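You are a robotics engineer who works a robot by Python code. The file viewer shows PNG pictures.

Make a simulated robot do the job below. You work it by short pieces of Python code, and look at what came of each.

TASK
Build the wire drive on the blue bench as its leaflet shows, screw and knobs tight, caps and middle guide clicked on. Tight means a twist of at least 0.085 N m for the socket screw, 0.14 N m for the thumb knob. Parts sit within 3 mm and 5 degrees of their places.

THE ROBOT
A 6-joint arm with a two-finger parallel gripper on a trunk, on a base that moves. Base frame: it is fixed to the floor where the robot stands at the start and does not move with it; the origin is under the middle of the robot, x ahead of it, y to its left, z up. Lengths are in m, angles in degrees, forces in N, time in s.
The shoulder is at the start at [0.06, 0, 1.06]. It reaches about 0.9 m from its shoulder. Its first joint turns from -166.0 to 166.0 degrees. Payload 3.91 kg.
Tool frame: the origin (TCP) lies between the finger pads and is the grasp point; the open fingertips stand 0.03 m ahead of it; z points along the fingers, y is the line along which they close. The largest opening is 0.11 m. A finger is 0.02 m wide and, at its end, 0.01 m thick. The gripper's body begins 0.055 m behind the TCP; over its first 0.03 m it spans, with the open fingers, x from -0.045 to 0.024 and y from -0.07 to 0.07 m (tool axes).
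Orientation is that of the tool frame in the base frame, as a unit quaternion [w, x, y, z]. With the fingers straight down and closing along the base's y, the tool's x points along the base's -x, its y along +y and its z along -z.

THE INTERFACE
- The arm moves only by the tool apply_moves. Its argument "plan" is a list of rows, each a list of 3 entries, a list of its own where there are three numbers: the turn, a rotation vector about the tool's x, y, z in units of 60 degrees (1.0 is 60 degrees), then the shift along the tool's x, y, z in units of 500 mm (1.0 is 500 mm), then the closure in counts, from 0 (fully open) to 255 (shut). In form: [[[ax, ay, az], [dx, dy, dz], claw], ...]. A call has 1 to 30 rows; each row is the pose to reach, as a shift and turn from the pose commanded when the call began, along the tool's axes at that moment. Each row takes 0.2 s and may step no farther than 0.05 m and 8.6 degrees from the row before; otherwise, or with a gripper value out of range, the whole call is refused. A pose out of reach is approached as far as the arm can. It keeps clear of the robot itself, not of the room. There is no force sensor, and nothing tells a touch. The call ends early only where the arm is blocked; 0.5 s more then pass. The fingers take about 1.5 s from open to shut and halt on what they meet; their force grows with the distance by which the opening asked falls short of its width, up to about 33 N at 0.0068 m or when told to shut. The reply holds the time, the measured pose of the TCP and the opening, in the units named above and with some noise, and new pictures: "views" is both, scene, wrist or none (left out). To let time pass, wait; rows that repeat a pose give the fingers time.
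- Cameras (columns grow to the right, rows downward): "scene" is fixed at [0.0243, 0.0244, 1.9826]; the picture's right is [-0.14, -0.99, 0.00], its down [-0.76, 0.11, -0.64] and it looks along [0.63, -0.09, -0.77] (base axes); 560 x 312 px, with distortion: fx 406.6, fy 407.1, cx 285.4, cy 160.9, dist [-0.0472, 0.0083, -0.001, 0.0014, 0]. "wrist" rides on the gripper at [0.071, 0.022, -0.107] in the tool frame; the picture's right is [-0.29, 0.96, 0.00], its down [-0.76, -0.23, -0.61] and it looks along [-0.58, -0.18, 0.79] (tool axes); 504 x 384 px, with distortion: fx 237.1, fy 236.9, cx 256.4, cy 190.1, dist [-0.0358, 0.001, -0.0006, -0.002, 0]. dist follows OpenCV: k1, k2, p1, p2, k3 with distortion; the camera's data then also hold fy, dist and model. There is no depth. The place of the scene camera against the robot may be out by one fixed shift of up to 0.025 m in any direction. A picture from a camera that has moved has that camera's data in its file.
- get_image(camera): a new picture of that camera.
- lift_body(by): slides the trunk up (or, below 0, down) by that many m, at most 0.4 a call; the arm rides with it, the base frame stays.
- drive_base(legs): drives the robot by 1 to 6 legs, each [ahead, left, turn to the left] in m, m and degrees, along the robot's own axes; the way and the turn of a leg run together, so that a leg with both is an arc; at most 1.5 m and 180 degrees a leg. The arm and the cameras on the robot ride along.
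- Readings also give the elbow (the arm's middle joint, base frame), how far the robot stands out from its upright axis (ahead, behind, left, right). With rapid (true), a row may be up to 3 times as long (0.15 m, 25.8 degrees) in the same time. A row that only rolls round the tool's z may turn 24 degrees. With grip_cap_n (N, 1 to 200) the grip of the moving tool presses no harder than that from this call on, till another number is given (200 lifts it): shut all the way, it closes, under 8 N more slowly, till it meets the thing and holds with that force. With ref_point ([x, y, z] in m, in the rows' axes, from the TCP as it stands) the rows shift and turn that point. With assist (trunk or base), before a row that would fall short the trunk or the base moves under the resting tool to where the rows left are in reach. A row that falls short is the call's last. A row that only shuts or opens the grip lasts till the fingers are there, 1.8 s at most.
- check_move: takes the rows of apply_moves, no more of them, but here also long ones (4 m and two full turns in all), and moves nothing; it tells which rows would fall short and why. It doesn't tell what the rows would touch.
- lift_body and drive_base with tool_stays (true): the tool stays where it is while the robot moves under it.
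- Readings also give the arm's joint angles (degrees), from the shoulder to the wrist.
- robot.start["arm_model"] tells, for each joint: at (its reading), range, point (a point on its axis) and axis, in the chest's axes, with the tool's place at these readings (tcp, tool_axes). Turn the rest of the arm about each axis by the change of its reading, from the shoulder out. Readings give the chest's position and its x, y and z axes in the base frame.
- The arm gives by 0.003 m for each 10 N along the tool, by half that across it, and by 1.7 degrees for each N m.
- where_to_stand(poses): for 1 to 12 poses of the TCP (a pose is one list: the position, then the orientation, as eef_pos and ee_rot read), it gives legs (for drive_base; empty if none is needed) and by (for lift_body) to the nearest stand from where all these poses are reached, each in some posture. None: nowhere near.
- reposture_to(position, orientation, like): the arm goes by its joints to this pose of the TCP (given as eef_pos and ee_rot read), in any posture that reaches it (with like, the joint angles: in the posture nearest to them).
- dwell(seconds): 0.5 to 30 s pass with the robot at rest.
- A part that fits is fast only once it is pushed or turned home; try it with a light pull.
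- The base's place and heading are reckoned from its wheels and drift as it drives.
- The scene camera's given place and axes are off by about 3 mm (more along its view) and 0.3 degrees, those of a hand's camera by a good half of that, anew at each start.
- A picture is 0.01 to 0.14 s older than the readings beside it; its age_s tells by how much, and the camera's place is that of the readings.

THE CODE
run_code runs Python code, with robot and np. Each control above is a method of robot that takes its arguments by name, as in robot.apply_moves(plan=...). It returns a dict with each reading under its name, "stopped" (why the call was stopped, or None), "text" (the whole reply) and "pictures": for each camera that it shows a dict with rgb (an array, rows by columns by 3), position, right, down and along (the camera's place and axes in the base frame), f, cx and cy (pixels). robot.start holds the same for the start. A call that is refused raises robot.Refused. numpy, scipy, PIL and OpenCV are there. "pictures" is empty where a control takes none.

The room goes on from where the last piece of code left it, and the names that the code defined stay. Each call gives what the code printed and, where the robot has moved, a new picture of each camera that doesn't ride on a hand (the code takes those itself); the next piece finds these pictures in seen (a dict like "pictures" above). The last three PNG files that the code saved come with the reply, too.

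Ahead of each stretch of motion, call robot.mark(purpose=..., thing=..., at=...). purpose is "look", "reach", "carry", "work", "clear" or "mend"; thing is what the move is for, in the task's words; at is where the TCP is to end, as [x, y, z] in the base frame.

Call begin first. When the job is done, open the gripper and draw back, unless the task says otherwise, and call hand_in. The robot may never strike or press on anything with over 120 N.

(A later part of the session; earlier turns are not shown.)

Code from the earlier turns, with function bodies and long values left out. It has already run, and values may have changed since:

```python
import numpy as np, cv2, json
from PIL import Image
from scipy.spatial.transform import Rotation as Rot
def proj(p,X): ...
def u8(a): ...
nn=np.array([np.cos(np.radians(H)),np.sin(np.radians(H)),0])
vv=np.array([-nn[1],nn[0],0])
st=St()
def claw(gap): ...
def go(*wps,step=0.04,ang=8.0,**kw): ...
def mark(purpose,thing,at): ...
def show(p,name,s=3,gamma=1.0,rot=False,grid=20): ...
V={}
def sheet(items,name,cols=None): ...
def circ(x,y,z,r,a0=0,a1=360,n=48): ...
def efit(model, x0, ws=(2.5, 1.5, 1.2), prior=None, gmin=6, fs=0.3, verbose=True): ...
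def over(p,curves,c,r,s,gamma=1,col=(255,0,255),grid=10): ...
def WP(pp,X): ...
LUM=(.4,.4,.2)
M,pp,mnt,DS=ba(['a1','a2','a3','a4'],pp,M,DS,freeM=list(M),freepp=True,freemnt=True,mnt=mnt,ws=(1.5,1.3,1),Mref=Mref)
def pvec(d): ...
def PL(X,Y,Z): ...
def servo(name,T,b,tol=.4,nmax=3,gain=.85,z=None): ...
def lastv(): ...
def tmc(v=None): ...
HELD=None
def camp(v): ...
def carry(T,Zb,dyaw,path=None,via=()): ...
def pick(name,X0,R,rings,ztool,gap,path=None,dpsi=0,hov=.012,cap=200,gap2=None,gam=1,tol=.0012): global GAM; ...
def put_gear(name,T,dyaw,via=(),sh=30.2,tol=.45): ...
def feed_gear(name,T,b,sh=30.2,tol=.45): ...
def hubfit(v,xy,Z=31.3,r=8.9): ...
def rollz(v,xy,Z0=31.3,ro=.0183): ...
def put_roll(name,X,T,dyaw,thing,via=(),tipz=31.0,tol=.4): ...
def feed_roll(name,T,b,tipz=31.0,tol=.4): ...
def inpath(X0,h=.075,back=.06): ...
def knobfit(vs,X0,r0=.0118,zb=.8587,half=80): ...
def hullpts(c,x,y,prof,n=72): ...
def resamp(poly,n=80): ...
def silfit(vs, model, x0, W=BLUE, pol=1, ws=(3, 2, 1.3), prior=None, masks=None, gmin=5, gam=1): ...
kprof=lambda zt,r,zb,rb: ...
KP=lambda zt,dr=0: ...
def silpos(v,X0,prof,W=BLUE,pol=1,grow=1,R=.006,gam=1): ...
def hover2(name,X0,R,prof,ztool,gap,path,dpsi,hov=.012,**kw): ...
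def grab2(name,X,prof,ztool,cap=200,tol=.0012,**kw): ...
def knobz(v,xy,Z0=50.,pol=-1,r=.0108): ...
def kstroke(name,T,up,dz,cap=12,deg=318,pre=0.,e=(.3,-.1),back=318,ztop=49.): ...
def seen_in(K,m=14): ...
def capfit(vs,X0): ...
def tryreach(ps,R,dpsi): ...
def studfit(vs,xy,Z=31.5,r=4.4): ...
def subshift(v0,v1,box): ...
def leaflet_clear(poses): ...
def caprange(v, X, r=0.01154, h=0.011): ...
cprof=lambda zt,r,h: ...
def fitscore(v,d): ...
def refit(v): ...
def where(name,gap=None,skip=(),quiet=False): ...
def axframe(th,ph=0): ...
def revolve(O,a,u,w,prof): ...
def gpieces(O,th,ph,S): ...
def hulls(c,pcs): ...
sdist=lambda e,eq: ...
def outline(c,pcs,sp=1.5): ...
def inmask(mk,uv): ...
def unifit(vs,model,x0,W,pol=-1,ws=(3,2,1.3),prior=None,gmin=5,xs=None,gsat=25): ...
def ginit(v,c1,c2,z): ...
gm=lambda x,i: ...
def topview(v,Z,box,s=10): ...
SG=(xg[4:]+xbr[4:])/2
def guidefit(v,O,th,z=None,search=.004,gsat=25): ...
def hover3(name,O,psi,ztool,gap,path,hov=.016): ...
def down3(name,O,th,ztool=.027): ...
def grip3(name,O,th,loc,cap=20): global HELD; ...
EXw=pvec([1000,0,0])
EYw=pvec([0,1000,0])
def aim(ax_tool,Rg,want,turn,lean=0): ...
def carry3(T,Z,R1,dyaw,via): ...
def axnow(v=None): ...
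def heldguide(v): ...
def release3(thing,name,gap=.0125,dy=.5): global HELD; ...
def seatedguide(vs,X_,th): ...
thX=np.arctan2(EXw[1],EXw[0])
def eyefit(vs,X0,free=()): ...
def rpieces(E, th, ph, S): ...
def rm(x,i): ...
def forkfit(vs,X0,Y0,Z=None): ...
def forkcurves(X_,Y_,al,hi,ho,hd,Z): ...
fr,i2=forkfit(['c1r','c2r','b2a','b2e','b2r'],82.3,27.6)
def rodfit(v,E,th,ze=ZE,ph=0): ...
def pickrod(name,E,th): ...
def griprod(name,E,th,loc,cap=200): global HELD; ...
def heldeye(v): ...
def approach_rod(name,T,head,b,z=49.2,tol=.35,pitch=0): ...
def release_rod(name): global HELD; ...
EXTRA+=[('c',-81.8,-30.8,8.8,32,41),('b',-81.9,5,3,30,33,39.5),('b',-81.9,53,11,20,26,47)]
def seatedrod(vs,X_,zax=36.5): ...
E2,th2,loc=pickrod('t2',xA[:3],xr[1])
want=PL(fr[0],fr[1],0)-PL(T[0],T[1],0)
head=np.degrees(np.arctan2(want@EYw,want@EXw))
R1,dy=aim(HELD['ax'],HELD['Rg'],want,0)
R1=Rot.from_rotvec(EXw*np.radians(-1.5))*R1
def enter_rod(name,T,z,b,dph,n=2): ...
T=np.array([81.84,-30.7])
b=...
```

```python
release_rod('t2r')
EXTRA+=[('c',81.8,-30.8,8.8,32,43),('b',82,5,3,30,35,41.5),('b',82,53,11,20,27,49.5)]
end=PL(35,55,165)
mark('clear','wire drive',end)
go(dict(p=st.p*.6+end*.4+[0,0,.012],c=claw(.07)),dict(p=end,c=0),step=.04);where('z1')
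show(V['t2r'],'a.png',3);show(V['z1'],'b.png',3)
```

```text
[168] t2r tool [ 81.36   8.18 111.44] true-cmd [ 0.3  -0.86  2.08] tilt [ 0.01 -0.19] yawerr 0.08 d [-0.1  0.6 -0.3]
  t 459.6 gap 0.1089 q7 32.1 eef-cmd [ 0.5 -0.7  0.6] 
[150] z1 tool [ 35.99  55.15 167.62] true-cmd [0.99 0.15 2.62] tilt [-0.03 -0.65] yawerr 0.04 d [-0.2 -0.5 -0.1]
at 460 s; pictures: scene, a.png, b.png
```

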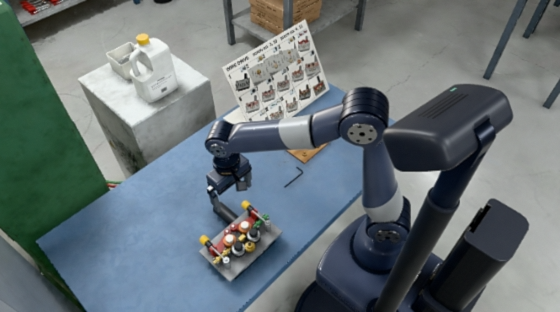

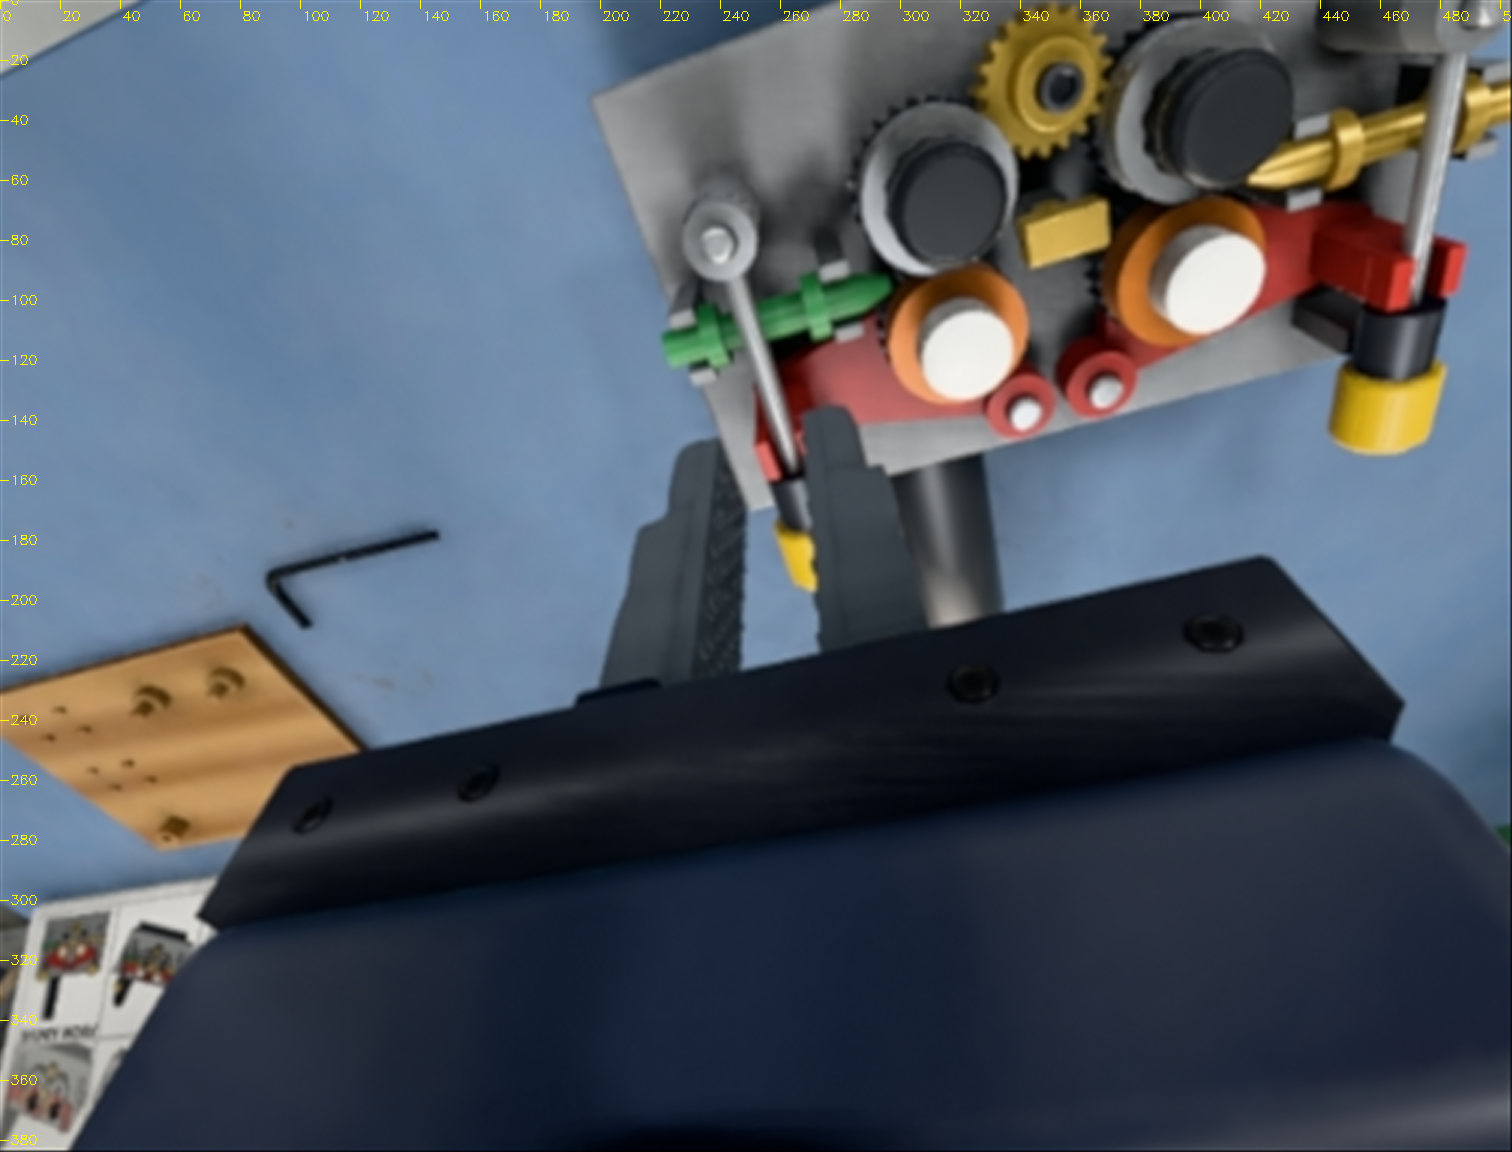

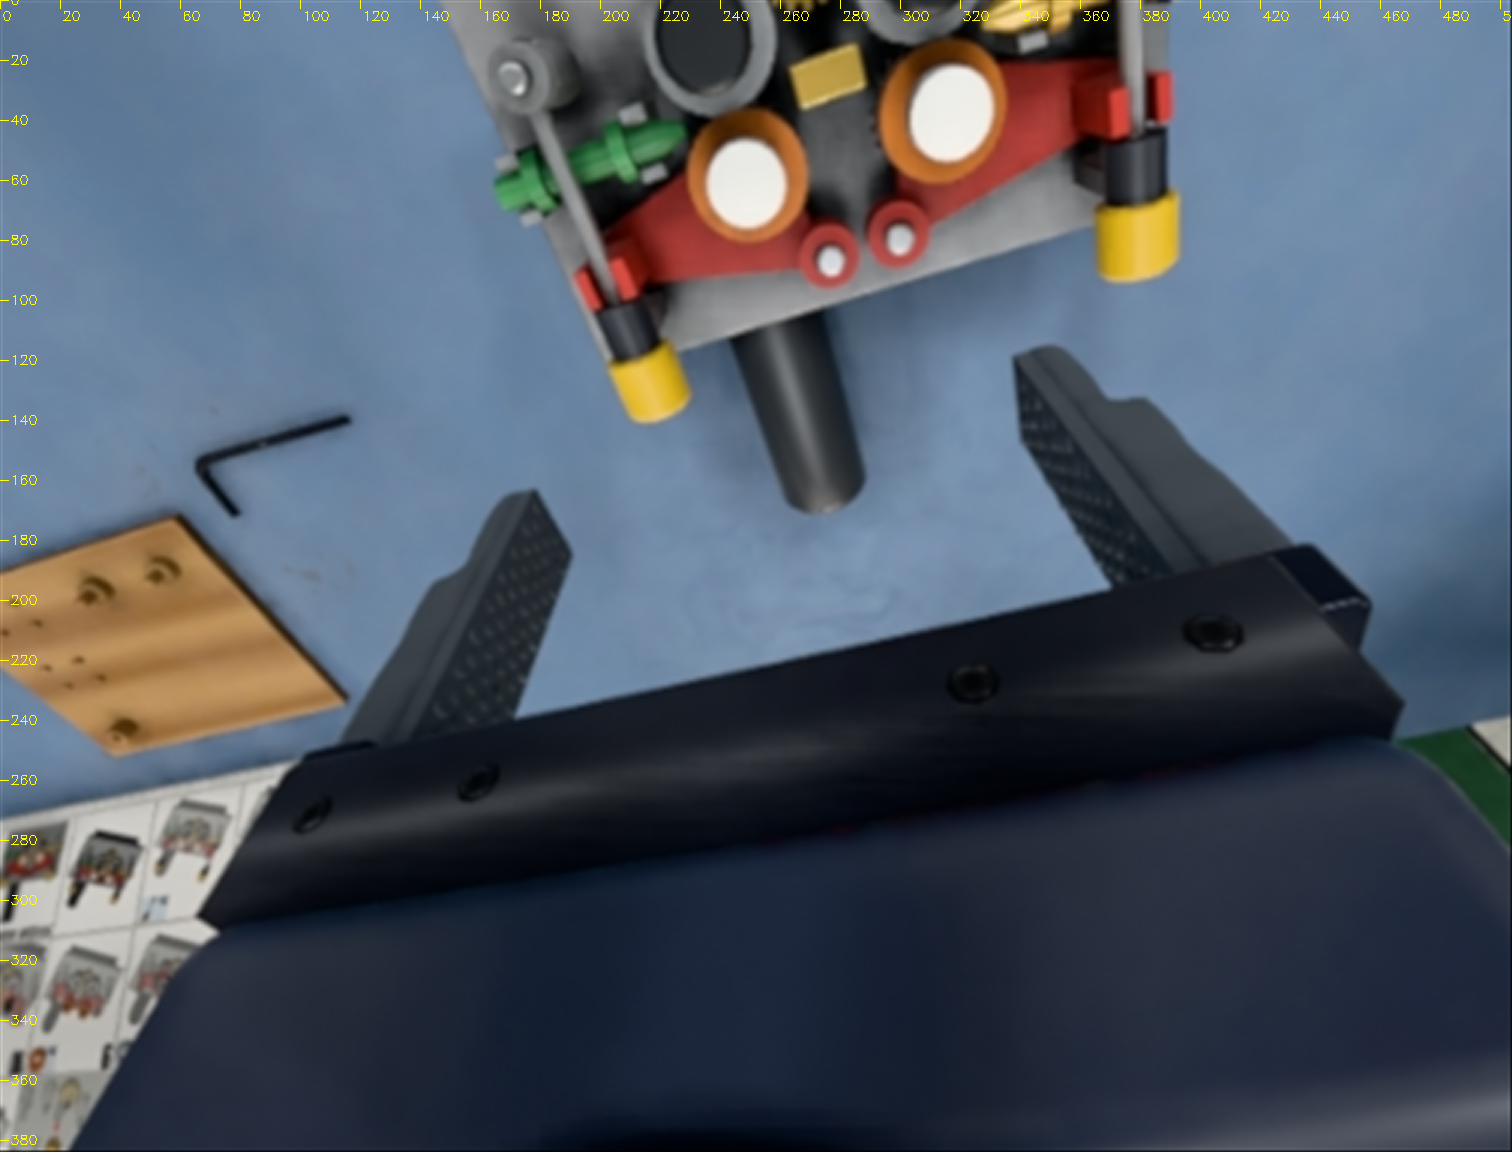

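```python
i1=seatedrod(['t1r','t2a','t2r','z1'],-81.84,38.3);i2=seatedrod(['t2r','z1'],81.84,38.3)
seatedguide(['t1r','t2r'],-78.4,thX);seatedguide(['t1r','t2r','z1'],78.4,thX+np.pi)
for xy in ((30.7,14),(-29.5,14.2)):
    vs=['t1r','t2r','z1'];A=PL(*xy,42.1);cs=[camp(v) for v in vs]
    x=efit(lambda x:[(c,circ(x[0],x[1],x[2],x[3],0,354,60),dict(W=(0,0,1),pol=1)) for c in cs],[*A,.0116],ws=(2,1.3),verbose=False);print('cap',np.round(WP(pp,x[:3]),2))
for xy in ((29.9,-23.5),(-29.9,-23.5)):
    vs=['t1r','t2r','c2r','t2a'];A=PL(*xy,48.8)
    x,f=silfit(vs,lambda x,i:(x[0],x[1],[(.0105,x[2])]),A,W=LUM,pol=0,ws=(1.5,1.2),gam=.6,gmin=3);print('knob top',np.round(WP(pp,x),2))
forkfit(['t2r','z1'],-82,26.1);forkfit(['t2r','z1'],82,27)
a=topview('t2r',29.2,(-20,-20,20,10),14);b_=topview('t1r',29.2,(-20,-20,20,10),14)
sheet([i1[2],i1[3],i2[1]],'a.png');sheet([a,b_],'b.png')
sc=robot.get_image(camera='scene')['pictures']['scene']['rgb'];s0=robot.start['pictures']['scene']['rgb'] if 'scene' in robot.start['pictures'] else sc
Image.fromarray(np.concatenate([u8(s0),u8(sc)],0)).resize((1400,1560),Image.LANCZOS).save('c.png')
```

```text
rod eye [-80.96 -30.83  38.41] knob [-82.04  62.15  37.36] heading 0.66 pitch -0.64 rms 0.27
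rod eye [ 82.47 -30.22  36.68] knob [83.08 62.77 35.29] heading -0.37 pitch -0.86 rms 0.37
guide centre [-79.16  -5.25  26.8 ] heading -0.21 pitch 3.09 rms 0.34
guide centre [78.92 -5.   26.49] heading -0.24 pitch 1.49 rms 0.48
cap [30.45 13.32 43.23]
cap [-30.    12.93  43.3 ]
knob top [ 30.03 -23.25  48.81]
knob top [-29.88 -23.22  48.71]
rms 0.227 n 99
fork [-82.01  25.95] ang -0.24 hi,ho,hd,Z [ 3.87  8.72  6.09 43.1 ] rear face Y [32.08 32.  ]
rms 0.295 n 69
fork [81.77 27.04] ang 0.8 hi,ho,hd,Z [ 4.16  8.15  5.98 43.23] rear face Y [32.91 33.14]
at 460 s; pictures: b.png, c.png
```

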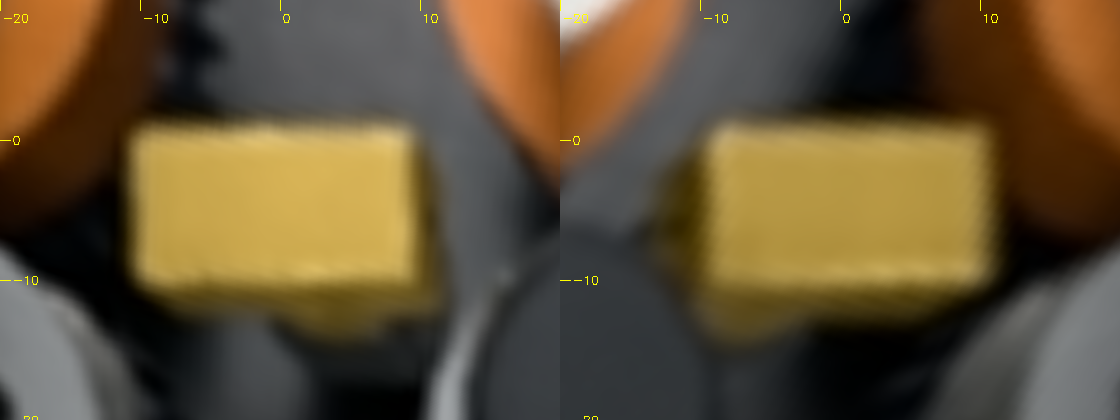

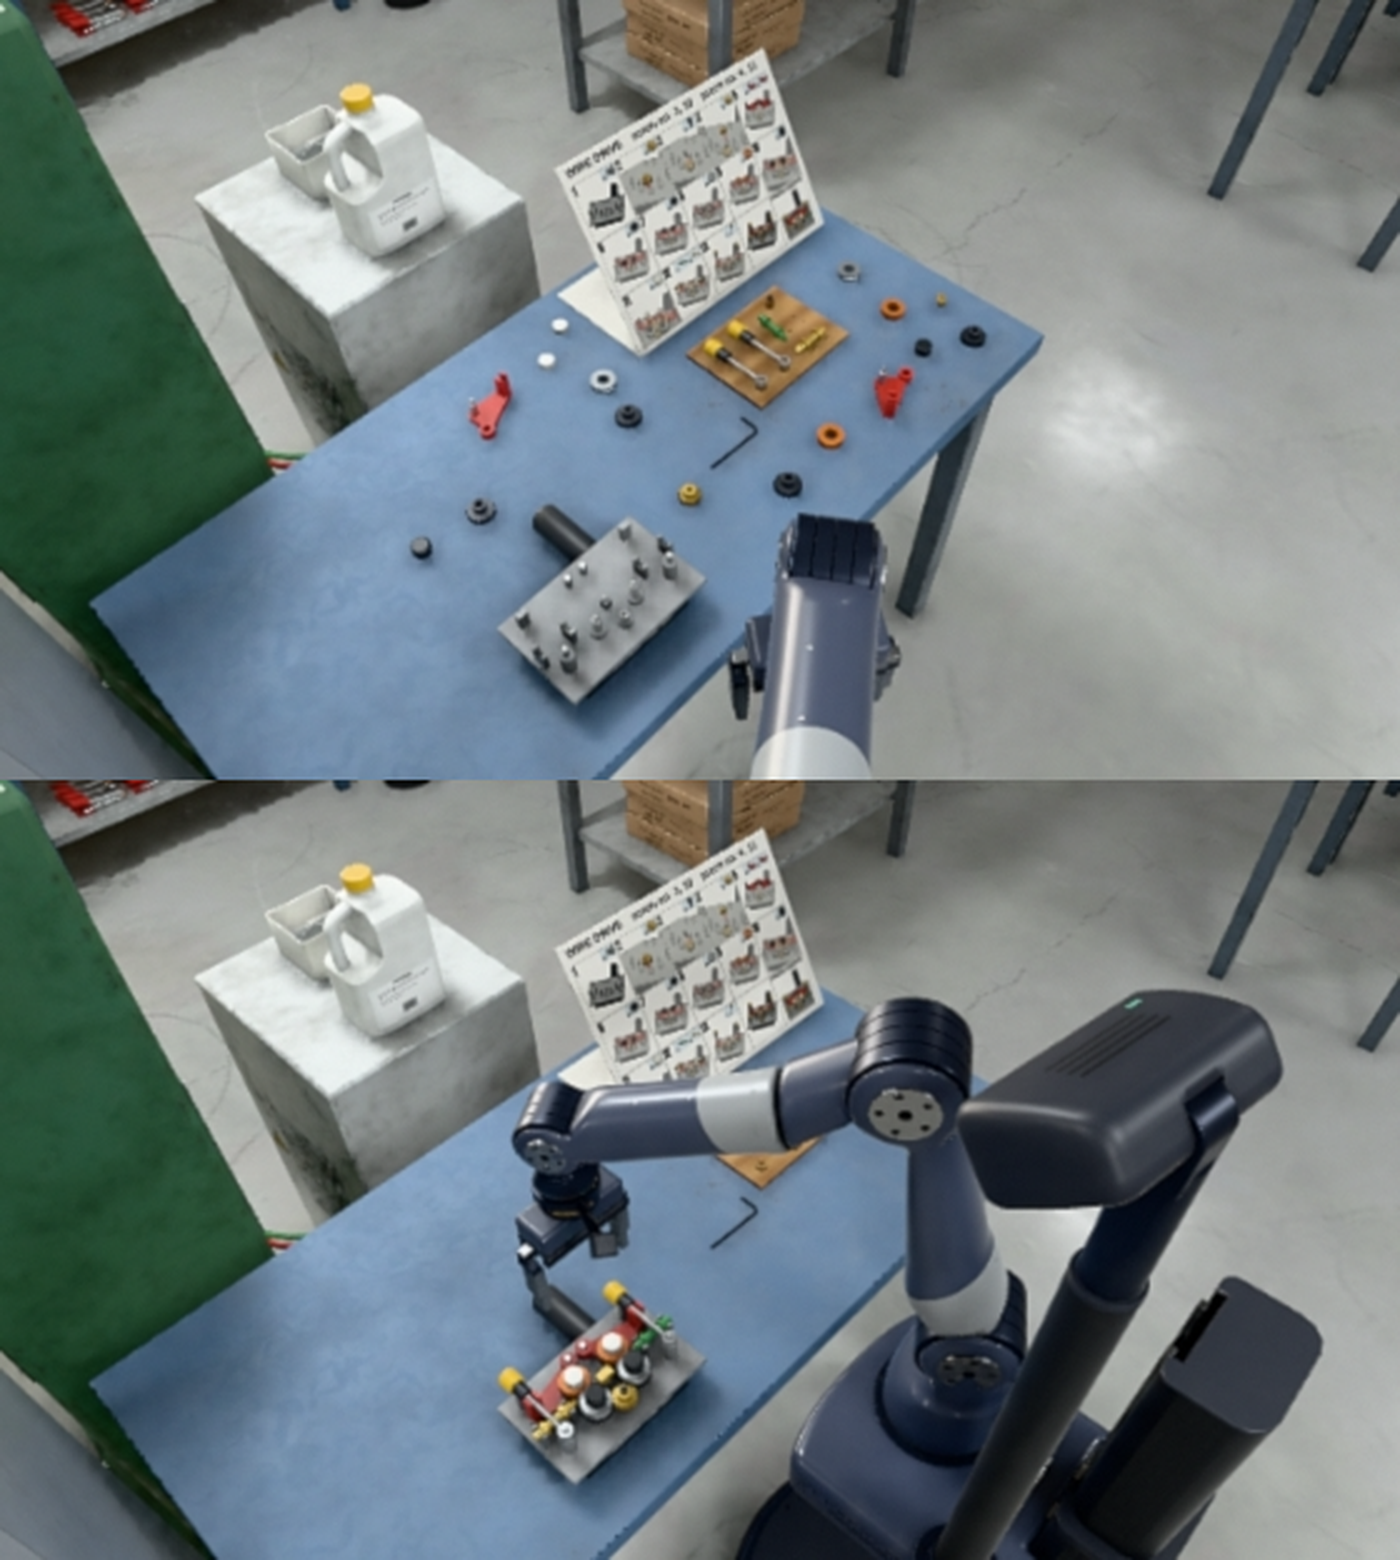

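```python
ims=[]
for v,X_,th in (('t1r',-78.0,thX),('t2r',-78.0,thX),('t2r',78.5,thX+np.pi)):
    c=camp(v);O=PL(X_,-5,26.3);uv=np.concatenate([u[ok] for u,ok in outline(c,gpieces(O,th,0,SG),2.5)]);ce=proj(c,O);ce[0]=min(ce[0],448);im=over(c,[],ce,(56,36),5,1,grid=0);o0=np.array([int(ce[0]-56),int(ce[1]-36)])
    for q in (uv-o0)*5: cv2.circle(im,(int(round(q[0]*16)),int(round(q[1]*16))),18,(255,0,255),-1,cv2.LINE_AA,4)
    ims.append(im)
sheet(ims,'a.png');print(st.last['finger_gap'],np.round(WP(pp,np.array(st.last['eef_pos'])),0))
```

```text
0.1089 [ 36.  55. 166.]
at 460 s; pictures: a.png
```

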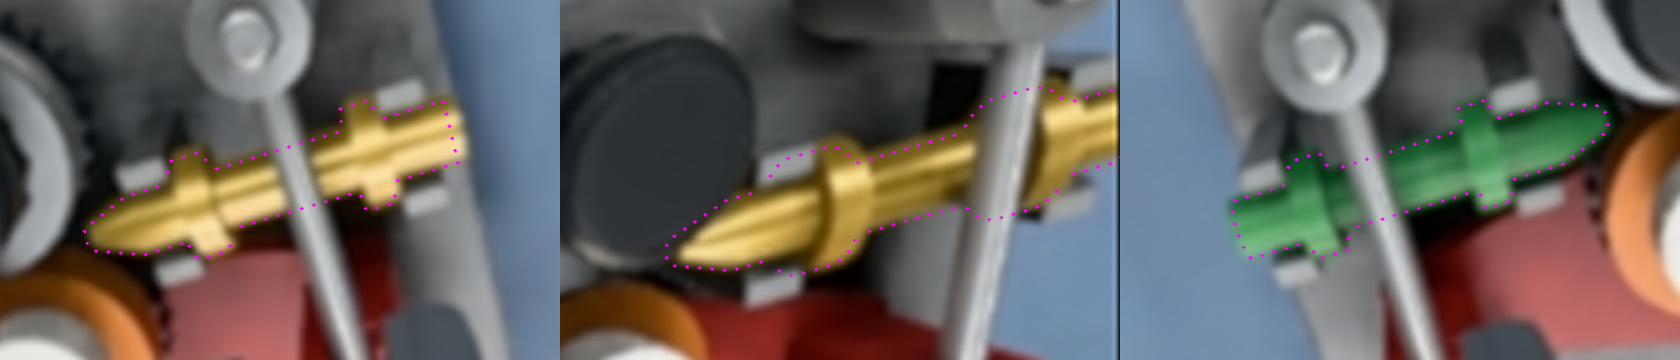

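Request:
hand_in()

```text
Handed in.
```

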